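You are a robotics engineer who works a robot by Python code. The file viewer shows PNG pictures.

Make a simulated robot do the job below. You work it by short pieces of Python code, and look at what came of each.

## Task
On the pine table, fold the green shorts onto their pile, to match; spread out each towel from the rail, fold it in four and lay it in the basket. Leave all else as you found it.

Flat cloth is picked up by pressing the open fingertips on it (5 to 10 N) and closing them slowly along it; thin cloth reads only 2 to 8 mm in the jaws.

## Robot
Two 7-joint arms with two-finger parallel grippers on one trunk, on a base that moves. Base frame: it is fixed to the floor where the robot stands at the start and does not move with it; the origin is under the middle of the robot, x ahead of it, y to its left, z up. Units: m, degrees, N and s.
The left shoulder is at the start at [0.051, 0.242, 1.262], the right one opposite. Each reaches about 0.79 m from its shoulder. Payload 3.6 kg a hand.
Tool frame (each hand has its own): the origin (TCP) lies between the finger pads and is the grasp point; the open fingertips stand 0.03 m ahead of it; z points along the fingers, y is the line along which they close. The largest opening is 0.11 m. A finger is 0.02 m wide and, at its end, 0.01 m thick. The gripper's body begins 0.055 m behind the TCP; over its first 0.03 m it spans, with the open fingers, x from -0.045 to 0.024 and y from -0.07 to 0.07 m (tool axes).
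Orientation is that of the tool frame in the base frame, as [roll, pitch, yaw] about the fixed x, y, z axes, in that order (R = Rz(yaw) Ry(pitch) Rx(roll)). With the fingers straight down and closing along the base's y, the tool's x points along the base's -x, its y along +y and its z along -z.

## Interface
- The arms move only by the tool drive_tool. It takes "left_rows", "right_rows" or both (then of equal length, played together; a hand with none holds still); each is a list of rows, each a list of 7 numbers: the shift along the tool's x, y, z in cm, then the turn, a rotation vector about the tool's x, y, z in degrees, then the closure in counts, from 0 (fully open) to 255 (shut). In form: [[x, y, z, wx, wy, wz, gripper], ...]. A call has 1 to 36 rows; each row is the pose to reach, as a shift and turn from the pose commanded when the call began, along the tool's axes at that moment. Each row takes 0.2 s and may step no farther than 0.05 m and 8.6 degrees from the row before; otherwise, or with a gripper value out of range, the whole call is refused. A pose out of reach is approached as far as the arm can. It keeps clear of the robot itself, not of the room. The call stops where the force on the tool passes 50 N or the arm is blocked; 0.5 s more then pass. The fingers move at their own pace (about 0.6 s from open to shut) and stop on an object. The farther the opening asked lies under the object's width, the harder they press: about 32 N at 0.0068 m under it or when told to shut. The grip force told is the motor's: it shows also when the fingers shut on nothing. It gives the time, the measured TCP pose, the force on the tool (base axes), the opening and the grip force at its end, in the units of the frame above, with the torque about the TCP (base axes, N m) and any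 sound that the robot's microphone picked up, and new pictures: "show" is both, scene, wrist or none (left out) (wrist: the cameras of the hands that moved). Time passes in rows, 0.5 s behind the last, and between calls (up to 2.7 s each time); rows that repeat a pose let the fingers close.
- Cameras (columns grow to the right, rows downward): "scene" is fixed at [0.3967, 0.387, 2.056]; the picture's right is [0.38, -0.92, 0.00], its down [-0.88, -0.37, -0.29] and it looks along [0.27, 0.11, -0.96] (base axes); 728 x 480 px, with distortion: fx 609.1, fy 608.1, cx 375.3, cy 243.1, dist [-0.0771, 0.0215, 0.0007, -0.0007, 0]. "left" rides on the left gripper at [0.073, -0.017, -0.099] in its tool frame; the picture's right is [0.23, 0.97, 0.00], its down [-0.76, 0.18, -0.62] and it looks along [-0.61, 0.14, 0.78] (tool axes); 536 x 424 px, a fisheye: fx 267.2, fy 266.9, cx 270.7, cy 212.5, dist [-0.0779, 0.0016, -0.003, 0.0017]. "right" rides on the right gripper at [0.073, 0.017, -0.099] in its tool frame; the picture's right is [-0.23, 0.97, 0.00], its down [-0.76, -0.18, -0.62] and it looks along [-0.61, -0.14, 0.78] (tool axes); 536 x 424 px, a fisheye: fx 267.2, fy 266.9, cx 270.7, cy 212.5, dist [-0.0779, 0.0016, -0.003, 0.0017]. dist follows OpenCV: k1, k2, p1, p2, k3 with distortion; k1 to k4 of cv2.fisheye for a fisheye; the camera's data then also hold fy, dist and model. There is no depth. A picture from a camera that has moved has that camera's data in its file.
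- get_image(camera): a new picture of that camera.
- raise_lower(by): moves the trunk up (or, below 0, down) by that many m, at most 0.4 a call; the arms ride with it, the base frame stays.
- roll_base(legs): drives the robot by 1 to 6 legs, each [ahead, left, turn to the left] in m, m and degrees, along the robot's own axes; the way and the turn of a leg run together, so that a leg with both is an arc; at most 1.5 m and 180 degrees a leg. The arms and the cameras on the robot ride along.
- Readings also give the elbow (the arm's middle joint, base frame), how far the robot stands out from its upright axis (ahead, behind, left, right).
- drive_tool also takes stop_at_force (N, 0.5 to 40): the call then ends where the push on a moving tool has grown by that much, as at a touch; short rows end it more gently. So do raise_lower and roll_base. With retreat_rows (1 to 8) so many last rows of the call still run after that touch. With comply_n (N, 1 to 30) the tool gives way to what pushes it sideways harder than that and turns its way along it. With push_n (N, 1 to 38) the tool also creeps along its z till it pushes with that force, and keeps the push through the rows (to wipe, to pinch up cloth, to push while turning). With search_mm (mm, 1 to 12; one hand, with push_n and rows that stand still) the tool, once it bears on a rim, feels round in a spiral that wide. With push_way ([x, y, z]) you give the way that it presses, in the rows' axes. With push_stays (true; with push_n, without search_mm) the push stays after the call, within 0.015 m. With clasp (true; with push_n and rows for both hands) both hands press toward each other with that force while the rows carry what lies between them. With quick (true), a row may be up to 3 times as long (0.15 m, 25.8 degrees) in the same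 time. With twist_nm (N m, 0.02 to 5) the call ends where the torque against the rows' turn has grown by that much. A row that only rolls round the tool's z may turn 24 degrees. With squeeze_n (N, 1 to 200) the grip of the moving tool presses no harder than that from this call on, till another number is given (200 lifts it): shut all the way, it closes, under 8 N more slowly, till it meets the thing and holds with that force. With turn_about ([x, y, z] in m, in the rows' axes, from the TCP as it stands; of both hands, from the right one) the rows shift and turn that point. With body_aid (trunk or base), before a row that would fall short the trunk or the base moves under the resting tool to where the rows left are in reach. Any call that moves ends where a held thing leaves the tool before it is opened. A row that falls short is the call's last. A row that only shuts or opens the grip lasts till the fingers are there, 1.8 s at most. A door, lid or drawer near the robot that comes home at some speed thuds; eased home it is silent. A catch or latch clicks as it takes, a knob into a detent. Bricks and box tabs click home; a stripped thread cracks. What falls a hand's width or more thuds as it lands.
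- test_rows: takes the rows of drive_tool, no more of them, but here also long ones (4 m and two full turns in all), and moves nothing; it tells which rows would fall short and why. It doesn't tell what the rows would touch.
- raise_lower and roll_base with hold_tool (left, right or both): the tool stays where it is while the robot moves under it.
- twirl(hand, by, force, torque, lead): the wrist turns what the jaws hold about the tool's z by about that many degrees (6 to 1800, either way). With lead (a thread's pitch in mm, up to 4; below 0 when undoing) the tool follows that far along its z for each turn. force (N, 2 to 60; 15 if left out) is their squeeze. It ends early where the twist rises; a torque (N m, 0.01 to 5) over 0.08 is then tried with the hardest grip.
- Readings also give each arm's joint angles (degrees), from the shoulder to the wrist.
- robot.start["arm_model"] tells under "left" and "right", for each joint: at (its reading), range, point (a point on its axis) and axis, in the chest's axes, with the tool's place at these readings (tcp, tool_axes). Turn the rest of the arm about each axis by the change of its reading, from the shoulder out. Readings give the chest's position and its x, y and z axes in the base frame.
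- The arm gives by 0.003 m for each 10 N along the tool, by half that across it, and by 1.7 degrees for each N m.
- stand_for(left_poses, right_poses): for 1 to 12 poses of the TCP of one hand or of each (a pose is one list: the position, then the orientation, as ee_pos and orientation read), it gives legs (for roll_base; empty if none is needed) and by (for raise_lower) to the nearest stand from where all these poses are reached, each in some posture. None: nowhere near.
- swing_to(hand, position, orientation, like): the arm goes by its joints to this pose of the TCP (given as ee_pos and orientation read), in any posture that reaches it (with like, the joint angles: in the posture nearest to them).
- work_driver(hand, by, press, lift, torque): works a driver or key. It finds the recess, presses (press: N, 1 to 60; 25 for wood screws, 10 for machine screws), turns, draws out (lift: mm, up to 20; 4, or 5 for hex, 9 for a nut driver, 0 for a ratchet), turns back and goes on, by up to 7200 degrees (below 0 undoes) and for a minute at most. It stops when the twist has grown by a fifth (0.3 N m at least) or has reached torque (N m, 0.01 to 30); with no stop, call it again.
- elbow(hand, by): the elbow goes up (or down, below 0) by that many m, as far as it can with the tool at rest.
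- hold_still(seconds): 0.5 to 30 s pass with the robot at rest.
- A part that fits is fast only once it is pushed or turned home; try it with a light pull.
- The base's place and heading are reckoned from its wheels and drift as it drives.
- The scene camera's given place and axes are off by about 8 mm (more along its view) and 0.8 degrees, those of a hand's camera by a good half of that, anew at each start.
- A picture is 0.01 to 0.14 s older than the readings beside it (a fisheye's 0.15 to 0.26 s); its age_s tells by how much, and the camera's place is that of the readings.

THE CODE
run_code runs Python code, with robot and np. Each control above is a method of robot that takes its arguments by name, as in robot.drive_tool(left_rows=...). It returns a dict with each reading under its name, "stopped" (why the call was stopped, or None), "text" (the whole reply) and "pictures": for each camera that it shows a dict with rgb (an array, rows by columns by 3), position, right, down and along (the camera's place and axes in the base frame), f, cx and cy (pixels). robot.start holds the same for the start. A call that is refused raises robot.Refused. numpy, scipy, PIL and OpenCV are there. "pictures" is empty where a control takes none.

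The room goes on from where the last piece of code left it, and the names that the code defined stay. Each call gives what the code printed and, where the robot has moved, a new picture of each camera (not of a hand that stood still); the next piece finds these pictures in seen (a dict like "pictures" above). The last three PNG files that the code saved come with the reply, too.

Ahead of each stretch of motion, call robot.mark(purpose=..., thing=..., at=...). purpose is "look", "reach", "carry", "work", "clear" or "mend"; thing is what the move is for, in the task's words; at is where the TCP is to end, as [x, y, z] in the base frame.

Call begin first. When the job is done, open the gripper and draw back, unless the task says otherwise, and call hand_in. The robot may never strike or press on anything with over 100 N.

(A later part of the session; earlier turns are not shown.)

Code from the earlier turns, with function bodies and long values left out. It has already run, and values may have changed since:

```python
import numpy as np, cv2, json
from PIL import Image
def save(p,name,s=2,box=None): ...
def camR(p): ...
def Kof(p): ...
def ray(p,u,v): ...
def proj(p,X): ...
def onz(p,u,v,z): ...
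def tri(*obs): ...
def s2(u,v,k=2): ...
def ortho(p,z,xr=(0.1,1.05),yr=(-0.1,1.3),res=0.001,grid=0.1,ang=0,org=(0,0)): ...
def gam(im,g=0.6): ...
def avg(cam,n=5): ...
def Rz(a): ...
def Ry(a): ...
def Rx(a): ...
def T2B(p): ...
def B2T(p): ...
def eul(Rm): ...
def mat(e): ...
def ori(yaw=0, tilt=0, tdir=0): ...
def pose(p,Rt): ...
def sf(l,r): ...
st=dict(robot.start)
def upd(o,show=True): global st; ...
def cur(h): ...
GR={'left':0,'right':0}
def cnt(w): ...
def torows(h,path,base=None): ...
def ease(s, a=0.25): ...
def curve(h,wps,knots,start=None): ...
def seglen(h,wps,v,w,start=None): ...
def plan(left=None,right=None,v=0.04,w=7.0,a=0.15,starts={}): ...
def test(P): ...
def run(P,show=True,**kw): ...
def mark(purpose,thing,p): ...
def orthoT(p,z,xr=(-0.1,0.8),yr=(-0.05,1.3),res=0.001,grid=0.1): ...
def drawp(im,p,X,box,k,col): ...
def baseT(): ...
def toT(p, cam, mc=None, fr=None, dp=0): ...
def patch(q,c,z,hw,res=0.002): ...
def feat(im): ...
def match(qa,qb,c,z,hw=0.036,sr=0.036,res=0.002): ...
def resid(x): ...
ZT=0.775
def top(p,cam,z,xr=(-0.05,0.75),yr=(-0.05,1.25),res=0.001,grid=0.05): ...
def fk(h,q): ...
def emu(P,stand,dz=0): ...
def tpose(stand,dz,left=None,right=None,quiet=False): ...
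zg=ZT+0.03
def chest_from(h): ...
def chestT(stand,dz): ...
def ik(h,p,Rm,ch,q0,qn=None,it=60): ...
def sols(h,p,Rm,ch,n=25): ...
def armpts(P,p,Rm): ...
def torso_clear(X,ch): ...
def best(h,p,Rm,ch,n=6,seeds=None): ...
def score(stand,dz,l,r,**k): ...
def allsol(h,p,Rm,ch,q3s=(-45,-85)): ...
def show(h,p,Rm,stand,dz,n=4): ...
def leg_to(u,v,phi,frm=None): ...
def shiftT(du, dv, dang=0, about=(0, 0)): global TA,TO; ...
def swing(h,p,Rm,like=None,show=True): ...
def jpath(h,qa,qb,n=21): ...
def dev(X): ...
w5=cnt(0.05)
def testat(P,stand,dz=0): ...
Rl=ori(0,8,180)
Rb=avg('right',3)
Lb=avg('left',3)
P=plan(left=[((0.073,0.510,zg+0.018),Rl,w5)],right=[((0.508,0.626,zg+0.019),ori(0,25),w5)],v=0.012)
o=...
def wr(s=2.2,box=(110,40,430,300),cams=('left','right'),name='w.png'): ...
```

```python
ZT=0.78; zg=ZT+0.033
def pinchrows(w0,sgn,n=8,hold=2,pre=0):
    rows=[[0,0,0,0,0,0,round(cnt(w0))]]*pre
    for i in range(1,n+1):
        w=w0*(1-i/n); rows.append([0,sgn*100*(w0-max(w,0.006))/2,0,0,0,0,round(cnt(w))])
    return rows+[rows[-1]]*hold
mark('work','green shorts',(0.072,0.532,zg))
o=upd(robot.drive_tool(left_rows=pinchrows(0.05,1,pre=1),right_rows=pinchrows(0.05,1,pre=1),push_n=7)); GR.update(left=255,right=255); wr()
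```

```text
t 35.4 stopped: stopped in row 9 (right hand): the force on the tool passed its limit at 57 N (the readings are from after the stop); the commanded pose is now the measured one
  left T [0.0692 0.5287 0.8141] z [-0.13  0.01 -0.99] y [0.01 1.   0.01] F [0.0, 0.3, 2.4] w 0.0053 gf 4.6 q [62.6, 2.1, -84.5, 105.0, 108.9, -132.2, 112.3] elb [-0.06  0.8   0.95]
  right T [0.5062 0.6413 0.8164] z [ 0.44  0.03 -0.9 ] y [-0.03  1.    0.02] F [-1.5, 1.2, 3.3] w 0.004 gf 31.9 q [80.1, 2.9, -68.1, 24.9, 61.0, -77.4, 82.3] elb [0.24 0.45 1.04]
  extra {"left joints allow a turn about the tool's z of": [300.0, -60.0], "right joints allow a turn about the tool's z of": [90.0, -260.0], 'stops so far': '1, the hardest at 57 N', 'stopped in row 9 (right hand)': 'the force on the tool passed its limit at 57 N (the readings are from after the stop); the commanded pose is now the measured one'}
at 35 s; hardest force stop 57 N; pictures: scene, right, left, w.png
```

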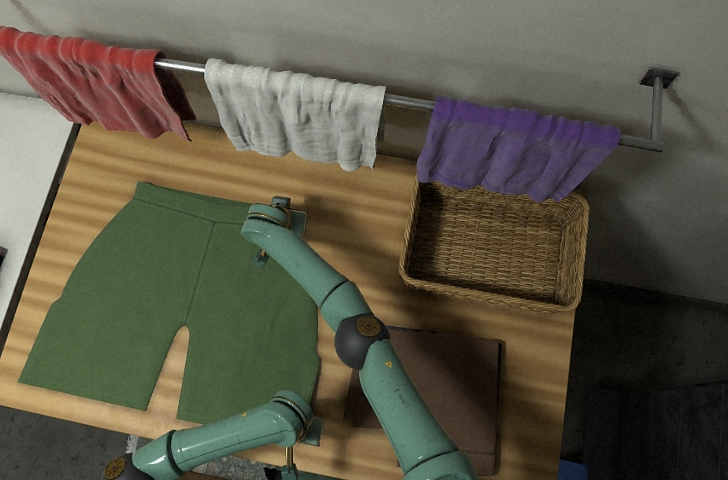

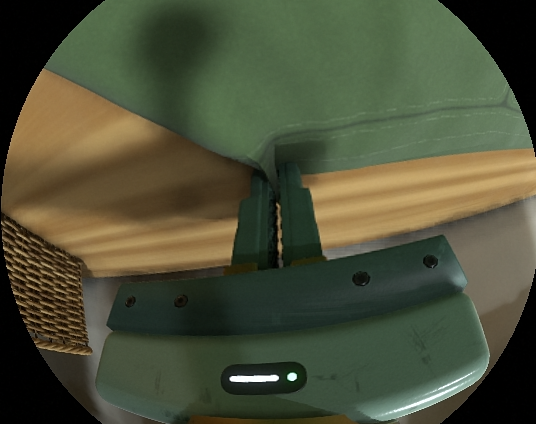

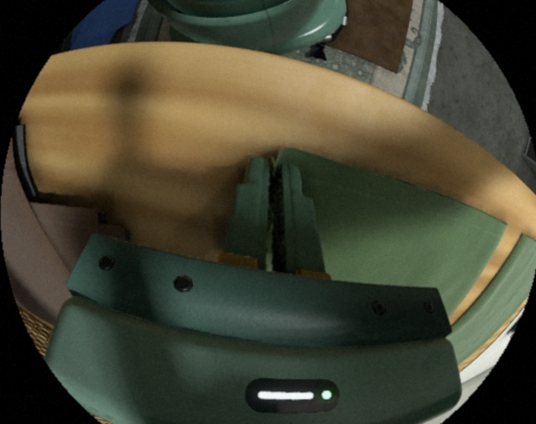

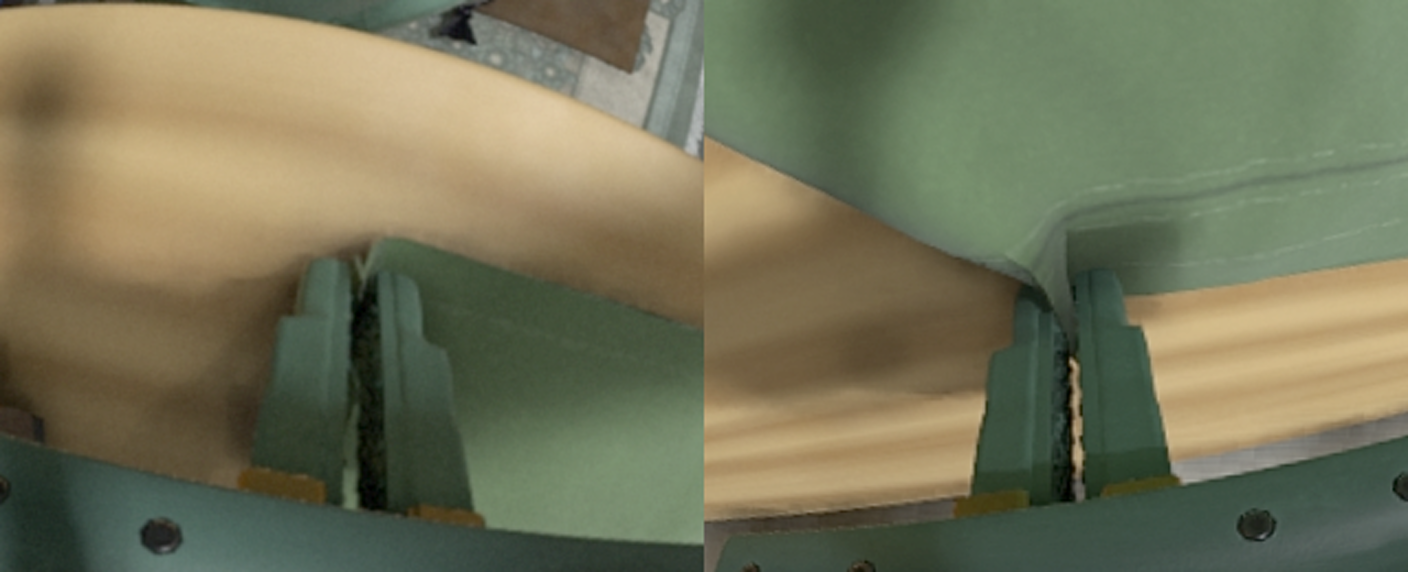

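```python
def scene(z=None,xr=(-0.05,0.75),yr=(-0.05,1.25),res=0.001,name='a.png',grid=0.05):
    global Sc
    Sc=avg('scene',3); Image.fromarray(gam(top(Sc,'scene',ZT+0.004 if z is None else z,xr,yr,res,grid),0.8)).save(name)
scene()
CH_P=np.array([0.0624,-0.0464,1.1532+0.12]); CH_R=mat([2.37,10.53,0.69])
RA=ori(0,40,28); LA=ori(0,12,20)
pl,_=cur('left'); pr,_=cur('right')
P1=plan(left=[(pl+[0.002,0.012,0.03],ori(0,6,140),255),((0.09,0.66,zg+0.18),ori(0,18,70)),((0.11,0.84,zg+0.255),LA)],right=[(pr+[-0.002,0.003,0.02],ori(0,28,5),255),((0.50,0.67,zg+0.08),ori(0,36,20)),((0.495,0.715,zg+0.12),RA)],v=0.03); test(P1)
SB=(-0.19,0.77,35)
P2=plan(left=[((0.11,0.84,zg+0.255),LA)],right=[((0.495,0.715,zg+0.12),RA)]); print(testat(P2,SB))
```

```text
17 rows; every row is in reach
left hand would fall short: row 1, 2, 3, 4, 5, 6, 7, 8, 9, 10, 11, 12 (row 1: the arm would meet the robot's body; short by 0.27 m and 1.0 degrees; another posture of the arm reaches the last pose; with body_aid the robot looks for a place from which the rows are in reach)
at 35 s; pictures: scene, a.png
```

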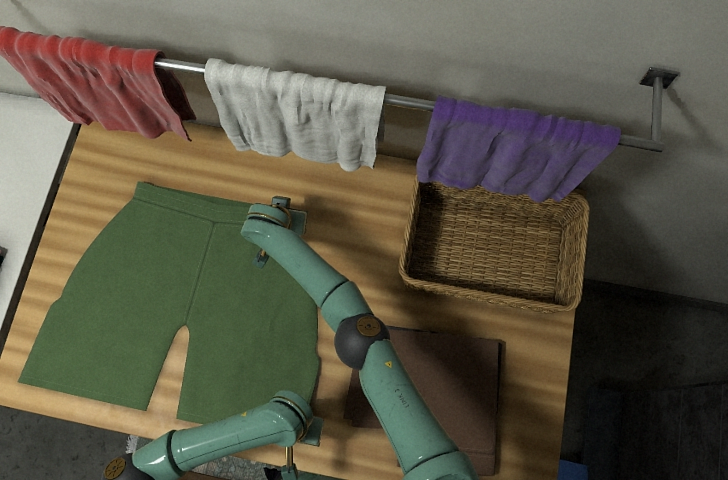

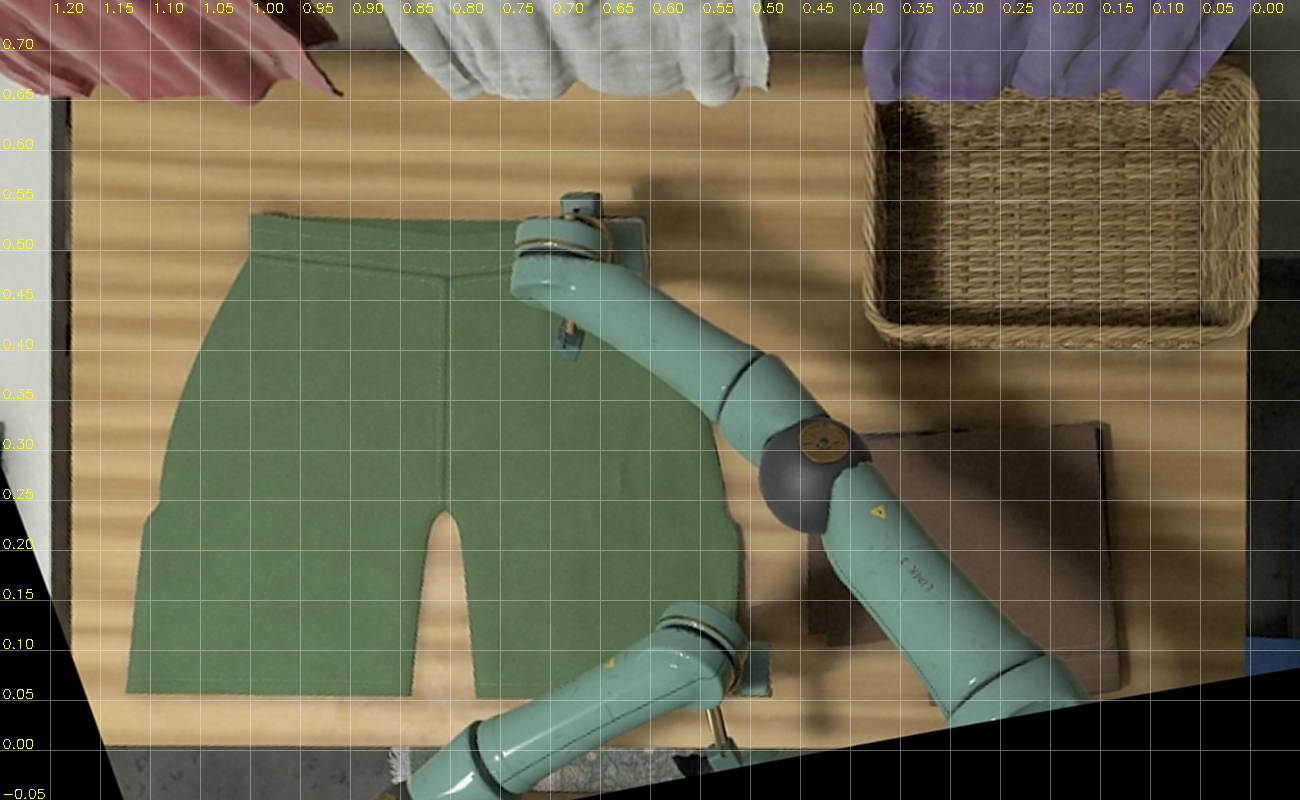

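```python
RB=ori(0,25,0)
S0={'left':(np.array([0.11,0.84,zg+0.255]),LA,255),'right':(np.array([0.495,0.715,zg+0.12]),RA,255)}
P3=plan(left=[((0.09,0.9,zg+0.215),ori(0,10,-60)),((0.078,1.0,zg+0.115),ori(0,25,-90)),((0.073,1.09,zg+0.015),ori(0,35,-90))],right=[((0.505,0.82,zg+0.15),ori(0,30,10)),((0.508,0.91,zg+0.09),RB),((0.508,0.962,zg+0.02),RB)],v=0.03,starts=S0)
for SB in((-0.19,0.77,35),(-0.2,0.75,35),(-0.19,0.74,35)):
    Q=emu({h:[S0[h]]+P3[h] for h in S0},SB); Pt={h:P1[h][2::3]+Q[h] for h in S0}; print(SB,end=' '); test(Pt)
mark('work','green shorts',(0.11,0.84,zg+0.255))
pre={h:[(cur(h)[0]+[0,0,0.003],cur(h)[1],255)]*2 for h in S0}
run({h:pre[h]+P1[h] for h in S0}); wr()
```

```text
(-0.19, 0.77, 35) 22 rows; every row is in reach
(-0.2, 0.75, 35) 22 rows; every row is in reach
(-0.19, 0.74, 35) 22 rows; every row is in reach
t 39.7 stopped: None
  left T [0.1098 0.8413 1.0646] z [ 0.19  0.07 -0.98] y [-0.01  1.    0.07] F [0.1, -0.6, -0.3] w 0.0026 gf 32.1 q [89.8, 40.4, -58.4, 106.8, 132.3, -136.8, 78.7] elb [-0.17  0.97  1.11]
  right T [0.4969 0.7192 0.9304] z [ 0.56  0.29 -0.78] y [-0.09  0.95  0.29] F [-0.3, 0.4, -0.8] w 0.004 gf 32.5 q [83.9, 6.0, -64.3, 43.5, 55.8, -77.0, 93.4] elb [0.25 0.44 1.06]
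  extra {"left joints allow a turn about the tool's z of": [270.0, -140.0], "right joints allow a turn about the tool's z of": [80.0, -270.0], 'stops so far': '1, the hardest at 57 N'}
at 41 s; pictures: scene, right, left, w.png
```

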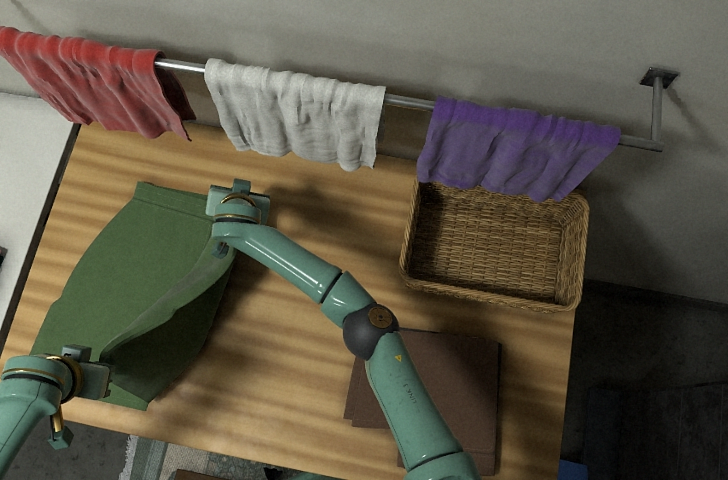

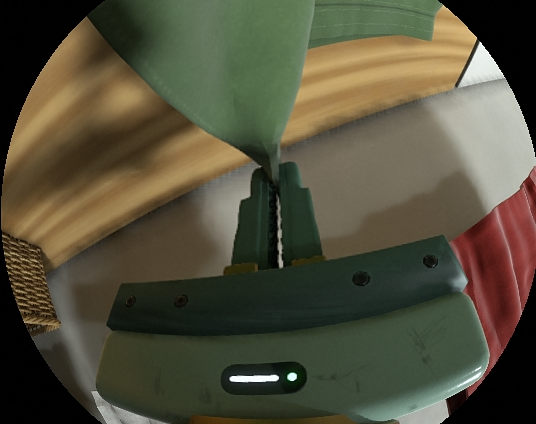

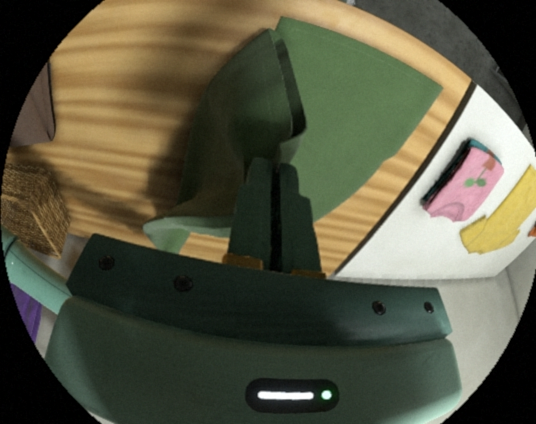

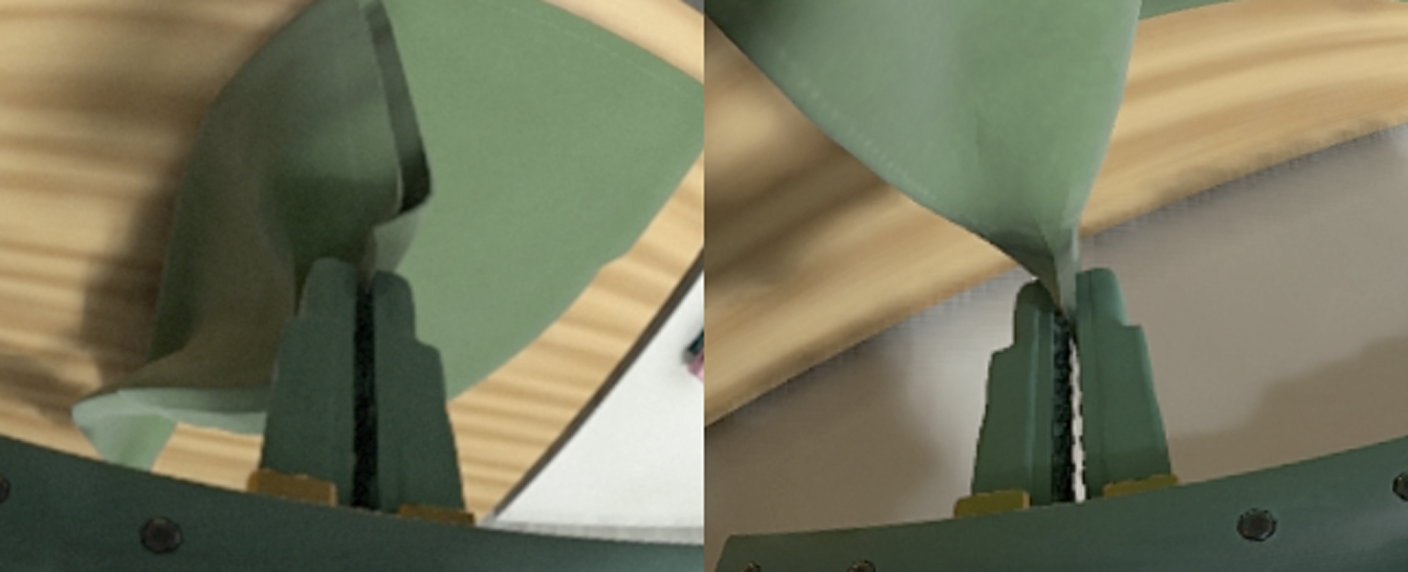

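```python
mark('work','green shorts',(0.11,0.84,zg+0.255))
o=upd(robot.roll_base(legs=[leg_to(-0.195,0.755,35)],hold_tool='both')); print(baseT())
scene()
Lb=avg('left',3); Rb=avg('right',3)
Image.fromarray(gam(top(Lb,'left',ZT+0.003,(-0.02,0.6),(0.6,1.25),0.0007,0.05),0.7)).save('b.png')
Image.fromarray(gam(top(Rb,'right',ZT+0.003,(0.3,0.75),(0.6,1.25),0.0007,0.05),0.7)).save('c.png')
```

```text
t 48.4 stopped: None
  left T [0.1465 0.8218 1.0637] z [ 0.18  0.1  -0.98] y [-0.16  0.99  0.07] F [0.0, 0.0, -0.8] w 0.0026 gf 31.7 q [110.3, -2.1, -76.6, 115.6, 134.5, -122.0, 125.4] elb [0.   1.11 1.2 ]
  right T [0.5459 0.7589 0.9304] z [ 0.5   0.38 -0.78] y [-0.24  0.93  0.3 ] F [-0.9, -0.6, -0.8] w 0.004 gf 32.1 q [61.7, 71.8, -55.7, 112.2, 70.5, -76.9, 98.8] elb [0.36 0.44 1.08]
  extra {'stops so far': '1, the hardest at 57 N'}
(np.float64(-0.14178223450831073), np.float64(0.6889569135346129), np.float64(43.8100489852083))
at 55 s; pictures: scene, right, left, a.png, b.png, c.png
```

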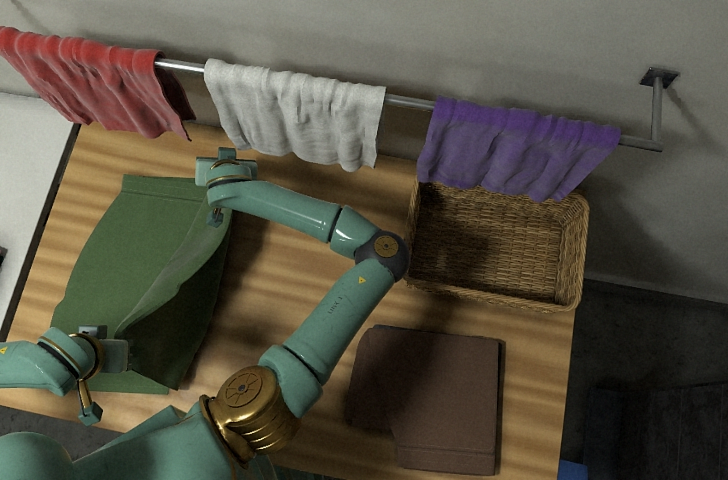

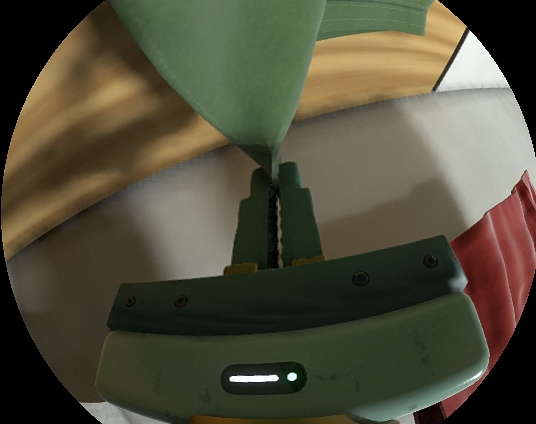

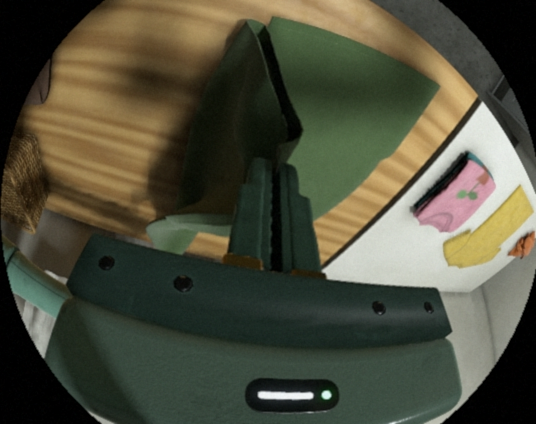

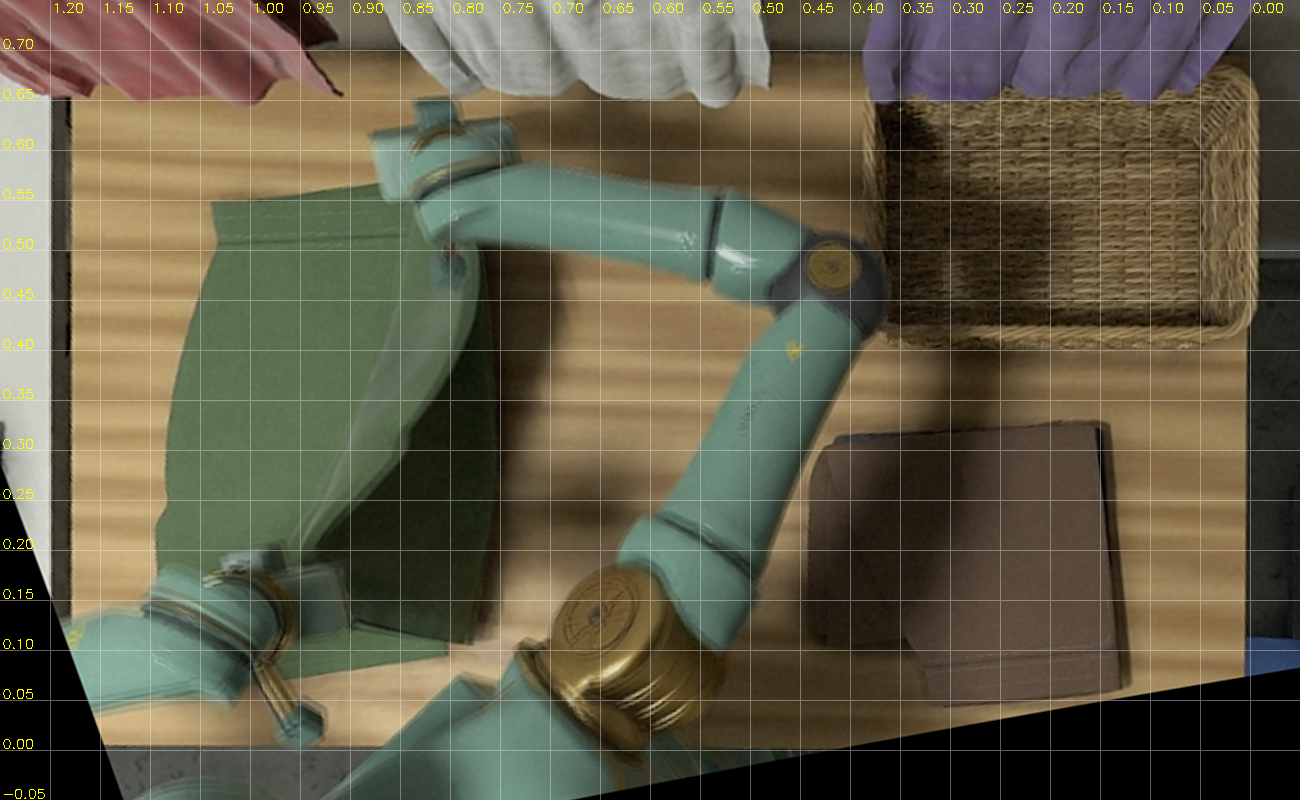

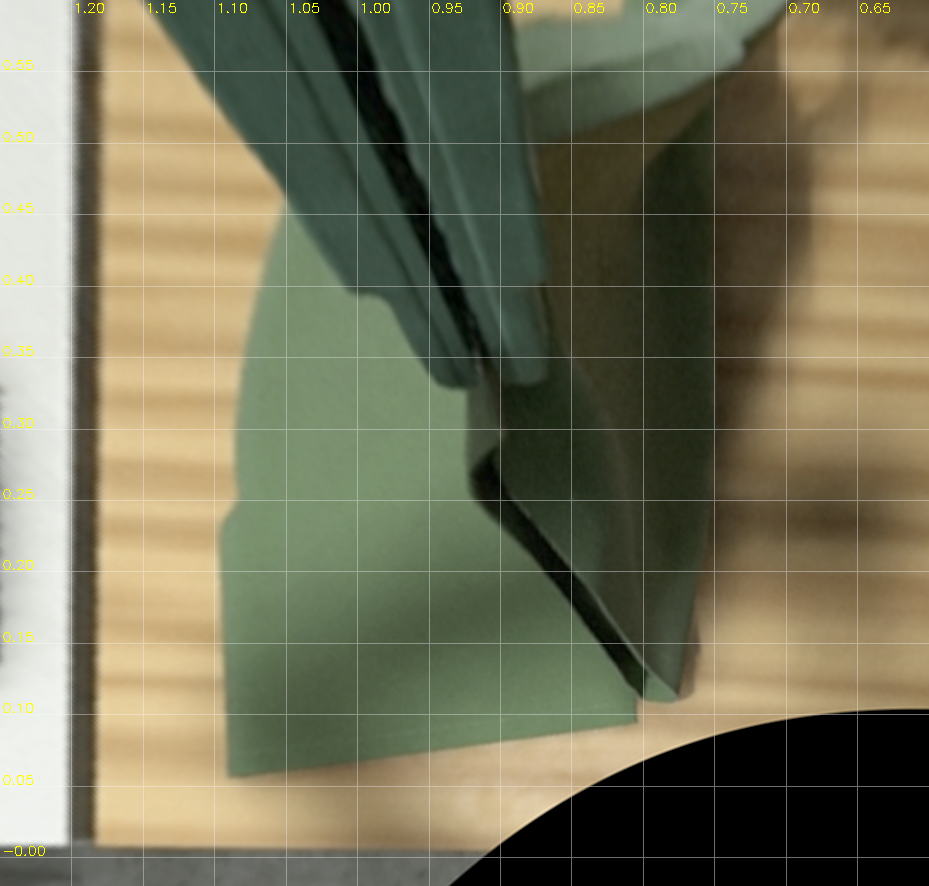

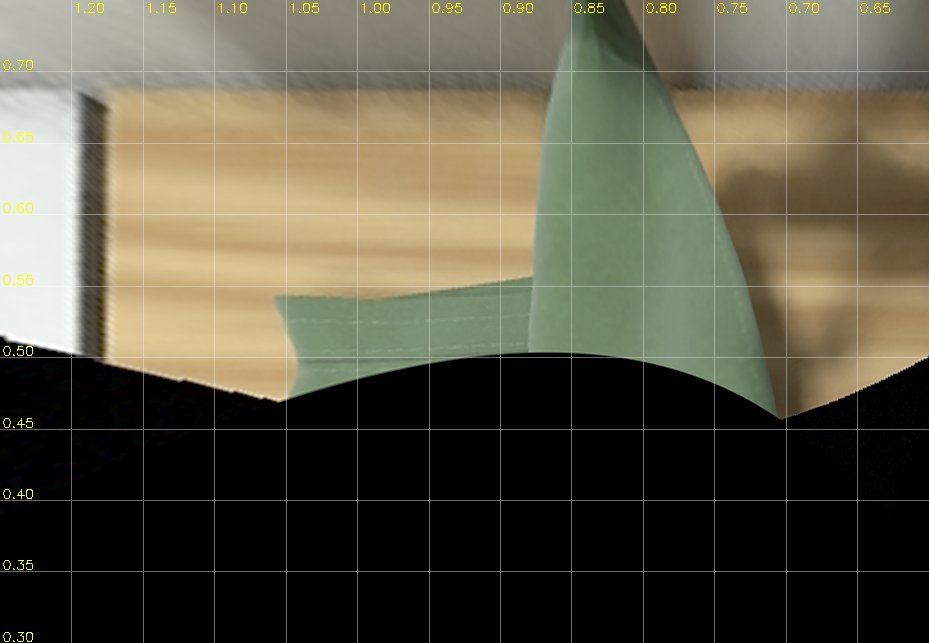

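```python
print(o['text'])
g=robot.get_image(camera='left'); print(g['text'][:1500])
Sc=avg('scene',2); save(gam(Sc['rgb'],0.7),'a.png',3.5,(0,280,400,480))
```

```text
t: 48.4
left_ee_pos: [0.3451, 0.8263, 1.0637]
left_orientation: [176.0, 11.2, -160.4]
left_ft_force: [0.0, 0.0, -0.8]
left_wrist_torque: [0.03, -0.01, -0.03]
left_gripper_width: 0.0026
left_gripper_force: 31.7
left_joint angles: [110.3, -2.1, -76.6, 115.6, 134.5, -122.0, 125.4]
left_elbow: [0.1491, 1.08, 1.197]
right_ee_pos: [0.7491, 0.8428, 0.9304]
right_orientation: [159.2, 33.8, -166.2]
right_ft_force: [-0.9, -0.6, -0.8]
right_wrist_torque: [0.04, -0.03, -0.04]
right_gripper_width: 0.004
right_gripper_force: 32.1
right_joint angles: [61.7, 71.8, -55.7, 112.2, 70.5, -76.9, 98.8]
right_elbow: [0.6329, 0.494, 1.076]
trunk travel left (down, up): [-0.256, 0.507]
robot x, y, heading: [0.0884, 0.6396, 55.1]
stands out: [0.58, 0.3, 0.27, 0.63]
chest position: [0.1449, 0.6677, 1.1509]
chest axes: [[0.5619, 0.8081, -0.177], [-0.8178, 0.5748, 0.0277], [0.1242, 0.1292, 0.9838]]
stops so far: 1, the hardest at 57 N
taken
at 59 s; pictures: a.png
```

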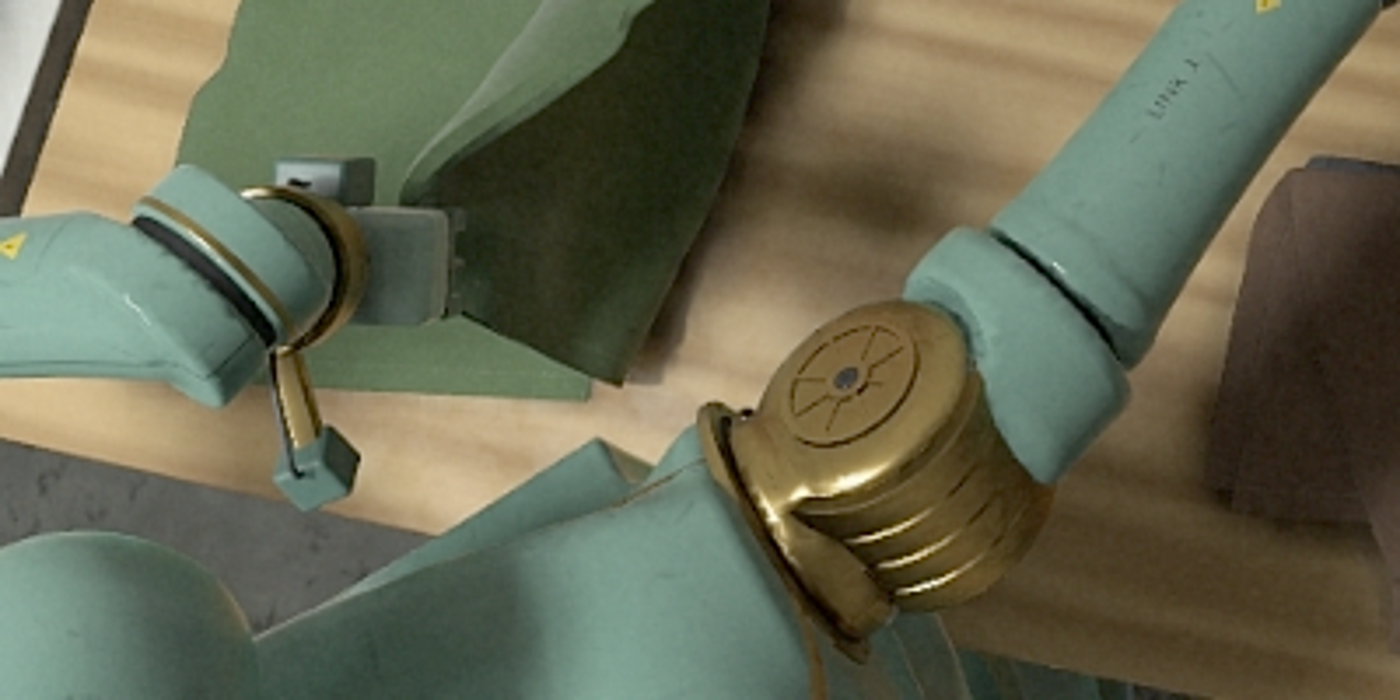

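```python
for i in range(2):
    o=upd(robot.hold_still(seconds=0.5)); print(baseT(),st['chest position'],st['chest axes'][0])
a=avg('scene',1)['rgb'].astype(int); b=avg('scene',1)['rgb'].astype(int)
Image.fromarray(np.clip(np.abs(a-b)*4,0,255).astype(np.uint8)).save('a.png')
```

```text
t 63.0 stopped: None
  left T [0.1438 0.8202 1.0624] z [ 0.18  0.1  -0.98] y [-0.16  0.98  0.07] F [0.3, -0.2, -0.6] w 0.0026 gf 31.5 q [110.4, -2.1, -77.0, 116.0, 134.3, -121.8, 125.7] elb [0.   1.11 1.2 ]
  right T [0.5448 0.7595 0.9331] z [ 0.51  0.38 -0.77] y [-0.24  0.92  0.3 ] F [-0.3, -0.6, -0.5] w 0.004 gf 32.1 q [61.9, 71.7, -55.6, 112.4, 70.4, -77.3, 99.2] elb [0.36 0.44 1.08]
  extra {'left_mean force': [0.24, -0.15, -0.42], 'right_mean force': [-0.34, 0.11, -0.59], 'stops so far': '1, the hardest at 57 N'}
(np.float64(-0.14182138933897176), np.float64(0.6887607837326043), np.float64(43.910048985208306)) [0.1443, 0.6658, 1.1507] [0.5609, 0.8091, -0.1754]
t 63.9 stopped: None
  left T [0.1439 0.8203 1.0624] z [ 0.18  0.1  -0.98] y [-0.16  0.98  0.07] F [0.6, -0.3, -0.5] w 0.0026 gf 32.0 q [110.4, -2.1, -77.0, 116.0, 134.3, -121.8, 125.7] elb [0.   1.11 1.2 ]
  right T [0.5448 0.7595 0.9331] z [ 0.51  0.38 -0.77] y [-0.24  0.92  0.3 ] F [-0.7, -0.3, -0.6] w 0.004 gf 32.2 q [61.9, 71.7, -55.6, 112.4, 70.4, -77.3, 99.2] elb [0.36 0.44 1.08]
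  extra {'left_mean force': [0.07, -0.2, -0.38], 'right_mean force': [-0.53, 0.28, -0.5], 'stops so far': '1, the hardest at 57 N'}
(np.float64(-0.1417233244379675), np.float64(0.6887412063172739), np.float64(43.910048985208306)) [0.1443, 0.6658, 1.1507] [0.5609, 0.8091, -0.1754]
at 65 s; pictures: scene, a.png
```

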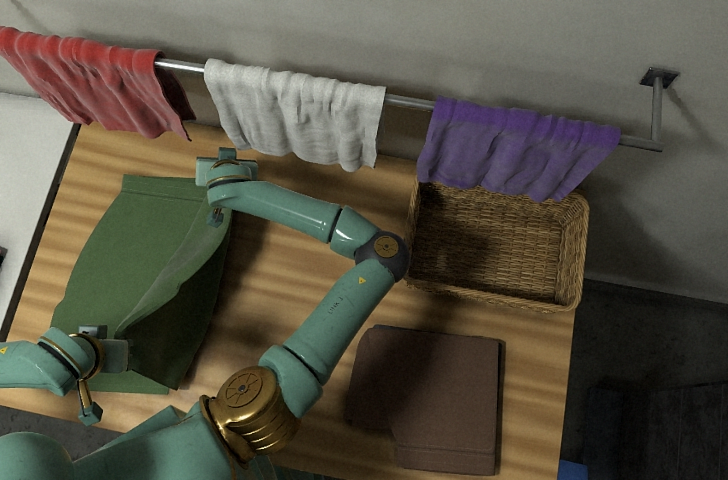

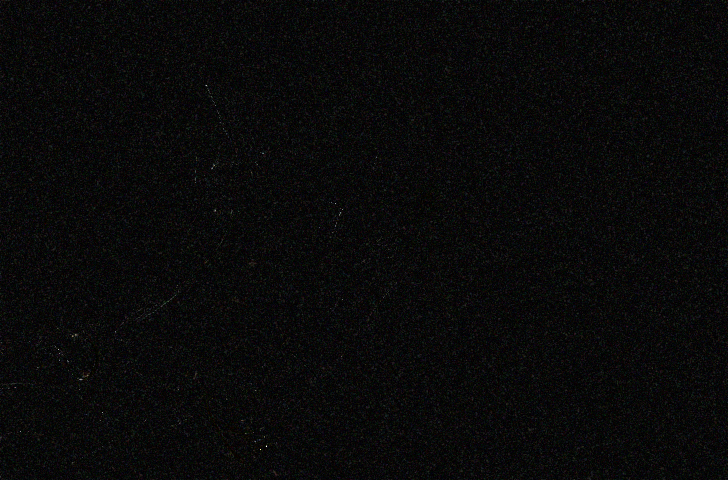

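```python
mark('mend','green shorts',(0.11,0.865,zg+0.25))
o=upd(robot.roll_base(legs=[leg_to(-0.185,0.76,39)])); print(baseT(),st['chest position'],st['chest axes'][0])
scene()
Lb=avg('left',2)
Image.fromarray(gam(top(Lb,'left',ZT+0.003,(-0.02,0.6),(0.6,1.25),0.0007,0.05),0.7)).save('b.png')
```

```text
t 68.0 stopped: None
  left T [0.1135 0.873  1.0614] z [ 0.16  0.06 -0.99] y [-0.05  1.    0.06] F [9.3, 7.9, 0.0] w 0.0026 gf 31.0 q [113.0, -4.0, -76.3, 118.5, 136.5, -120.3, 128.9] elb [-0.    1.16  1.21]
  right T [0.5056 0.7732 0.9292] z [ 0.54  0.34 -0.77] y [-0.15  0.94  0.3 ] F [0.2, 0.1, -0.3] w 0.004 gf 32.1 q [60.2, 77.8, -55.1, 119.3, 69.1, -74.8, 102.4] elb [0.28 0.45 1.09]
  extra {'stops so far': '1, the hardest at 57 N'}
(np.float64(-0.19132954927599452), np.float64(0.7692099732850801), np.float64(38.410048985208306)) [0.1101, 0.7528, 1.1512] [0.6258, 0.752, -0.2073]
at 70 s; pictures: scene, right, left, a.png, b.png
```

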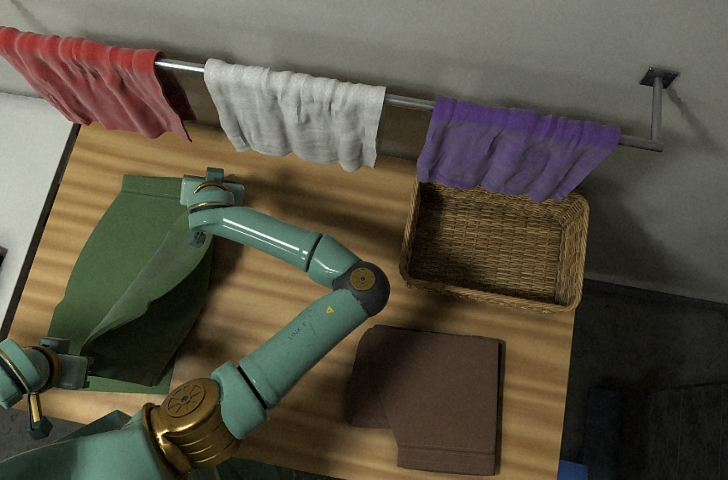

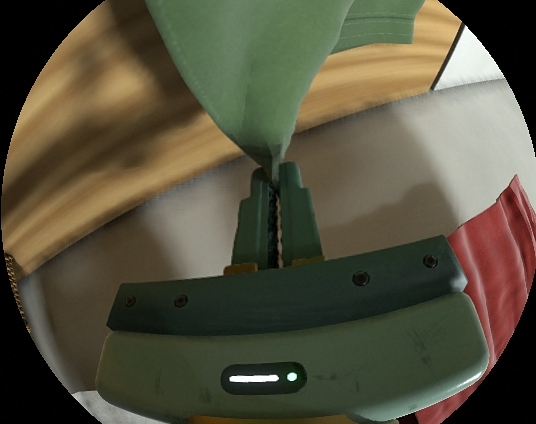

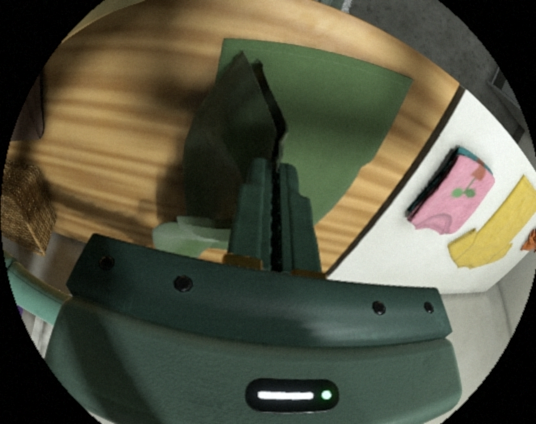

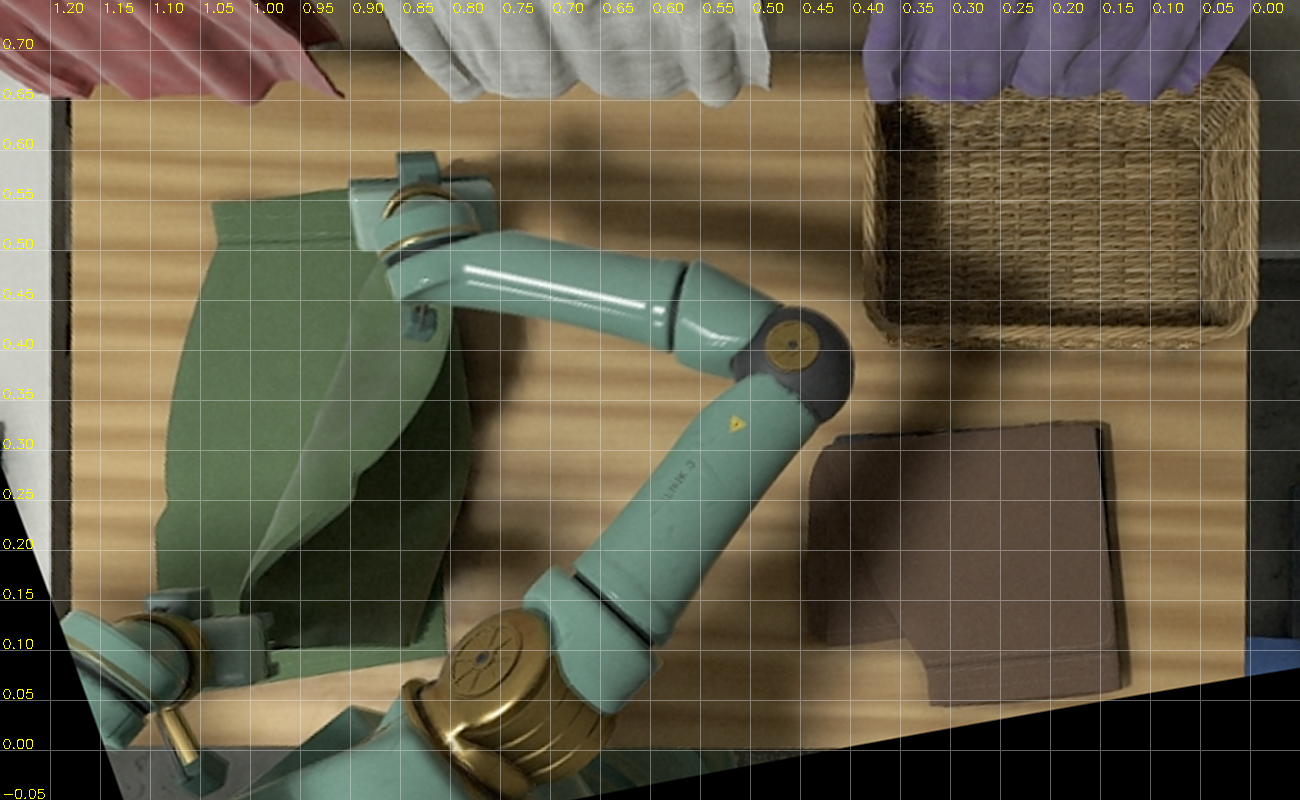

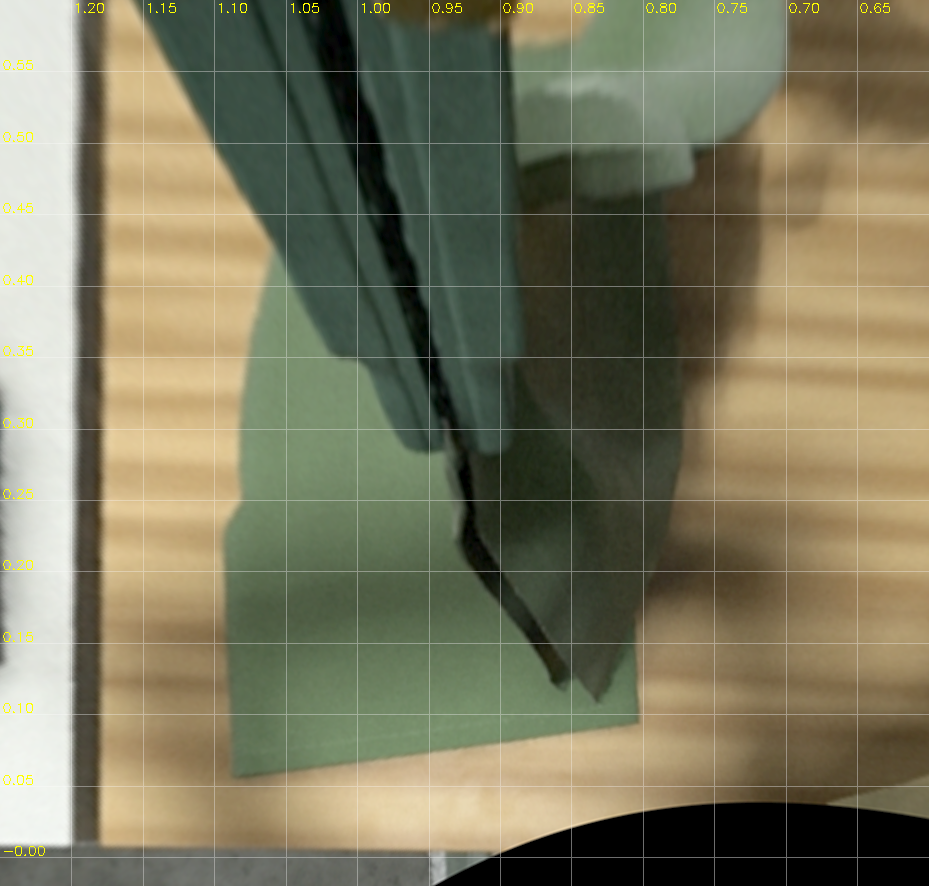

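```python
pl,Rl_=cur('left'); pr,Rr_=cur('right')
RB=ori(8,25,8); LB=ori(8,35,-82)
P3=plan(left=[(pl+[0.016,0.028,-0.012],ori(8,8,-20)),((0.105,0.985,zg+0.13),ori(8,22,-80)),((0.083,1.062,zg+0.022),LB)],right=[((0.52,0.825,zg+0.135),ori(8,34,20)),((0.53,0.925,zg+0.09),ori(8,27,10)),((0.528,0.99,zg+0.025),RB)],v=0.025)
o=test(P3)
if 'every' in o['text']:
    mark('work','green shorts',(0.083,1.062,zg+0.022)); run(P3)
    Lb=avg('left',2); Rb=avg('right',2); wr(2.0,(60,0,480,300)); scene()
```

```text
16 rows; every row is in reach
t 74.7 stopped: None
  left T [0.0766 1.0606 0.8373] z [ 0.08 -0.56 -0.83] y [-0.11  0.82 -0.56] F [0.4, -0.1, 0.0] w 0.0026 gf 32.0 q [45.6, 36.3, -50.6, 113.7, 114.2, -104.7, 61.3] elb [-0.24  1.24  0.93]
  right T [0.5248 0.9867 0.8443] z [ 0.43  0.06 -0.9 ] y [-0.14  0.99  0.  ] F [-0.5, 0.2, -0.4] w 0.004 gf 32.1 q [75.6, 25.4, -65.6, 66.8, 68.9, -98.6, 97.9] elb [0.31 0.72 1.02]
  extra {"left joints allow a turn about the tool's z of": [260.0, -120.0], "right joints allow a turn about the tool's z of": [140.0, -260.0], 'stops so far': '1, the hardest at 57 N'}
at 75 s; pictures: scene, right, left, w.png, a.png
```

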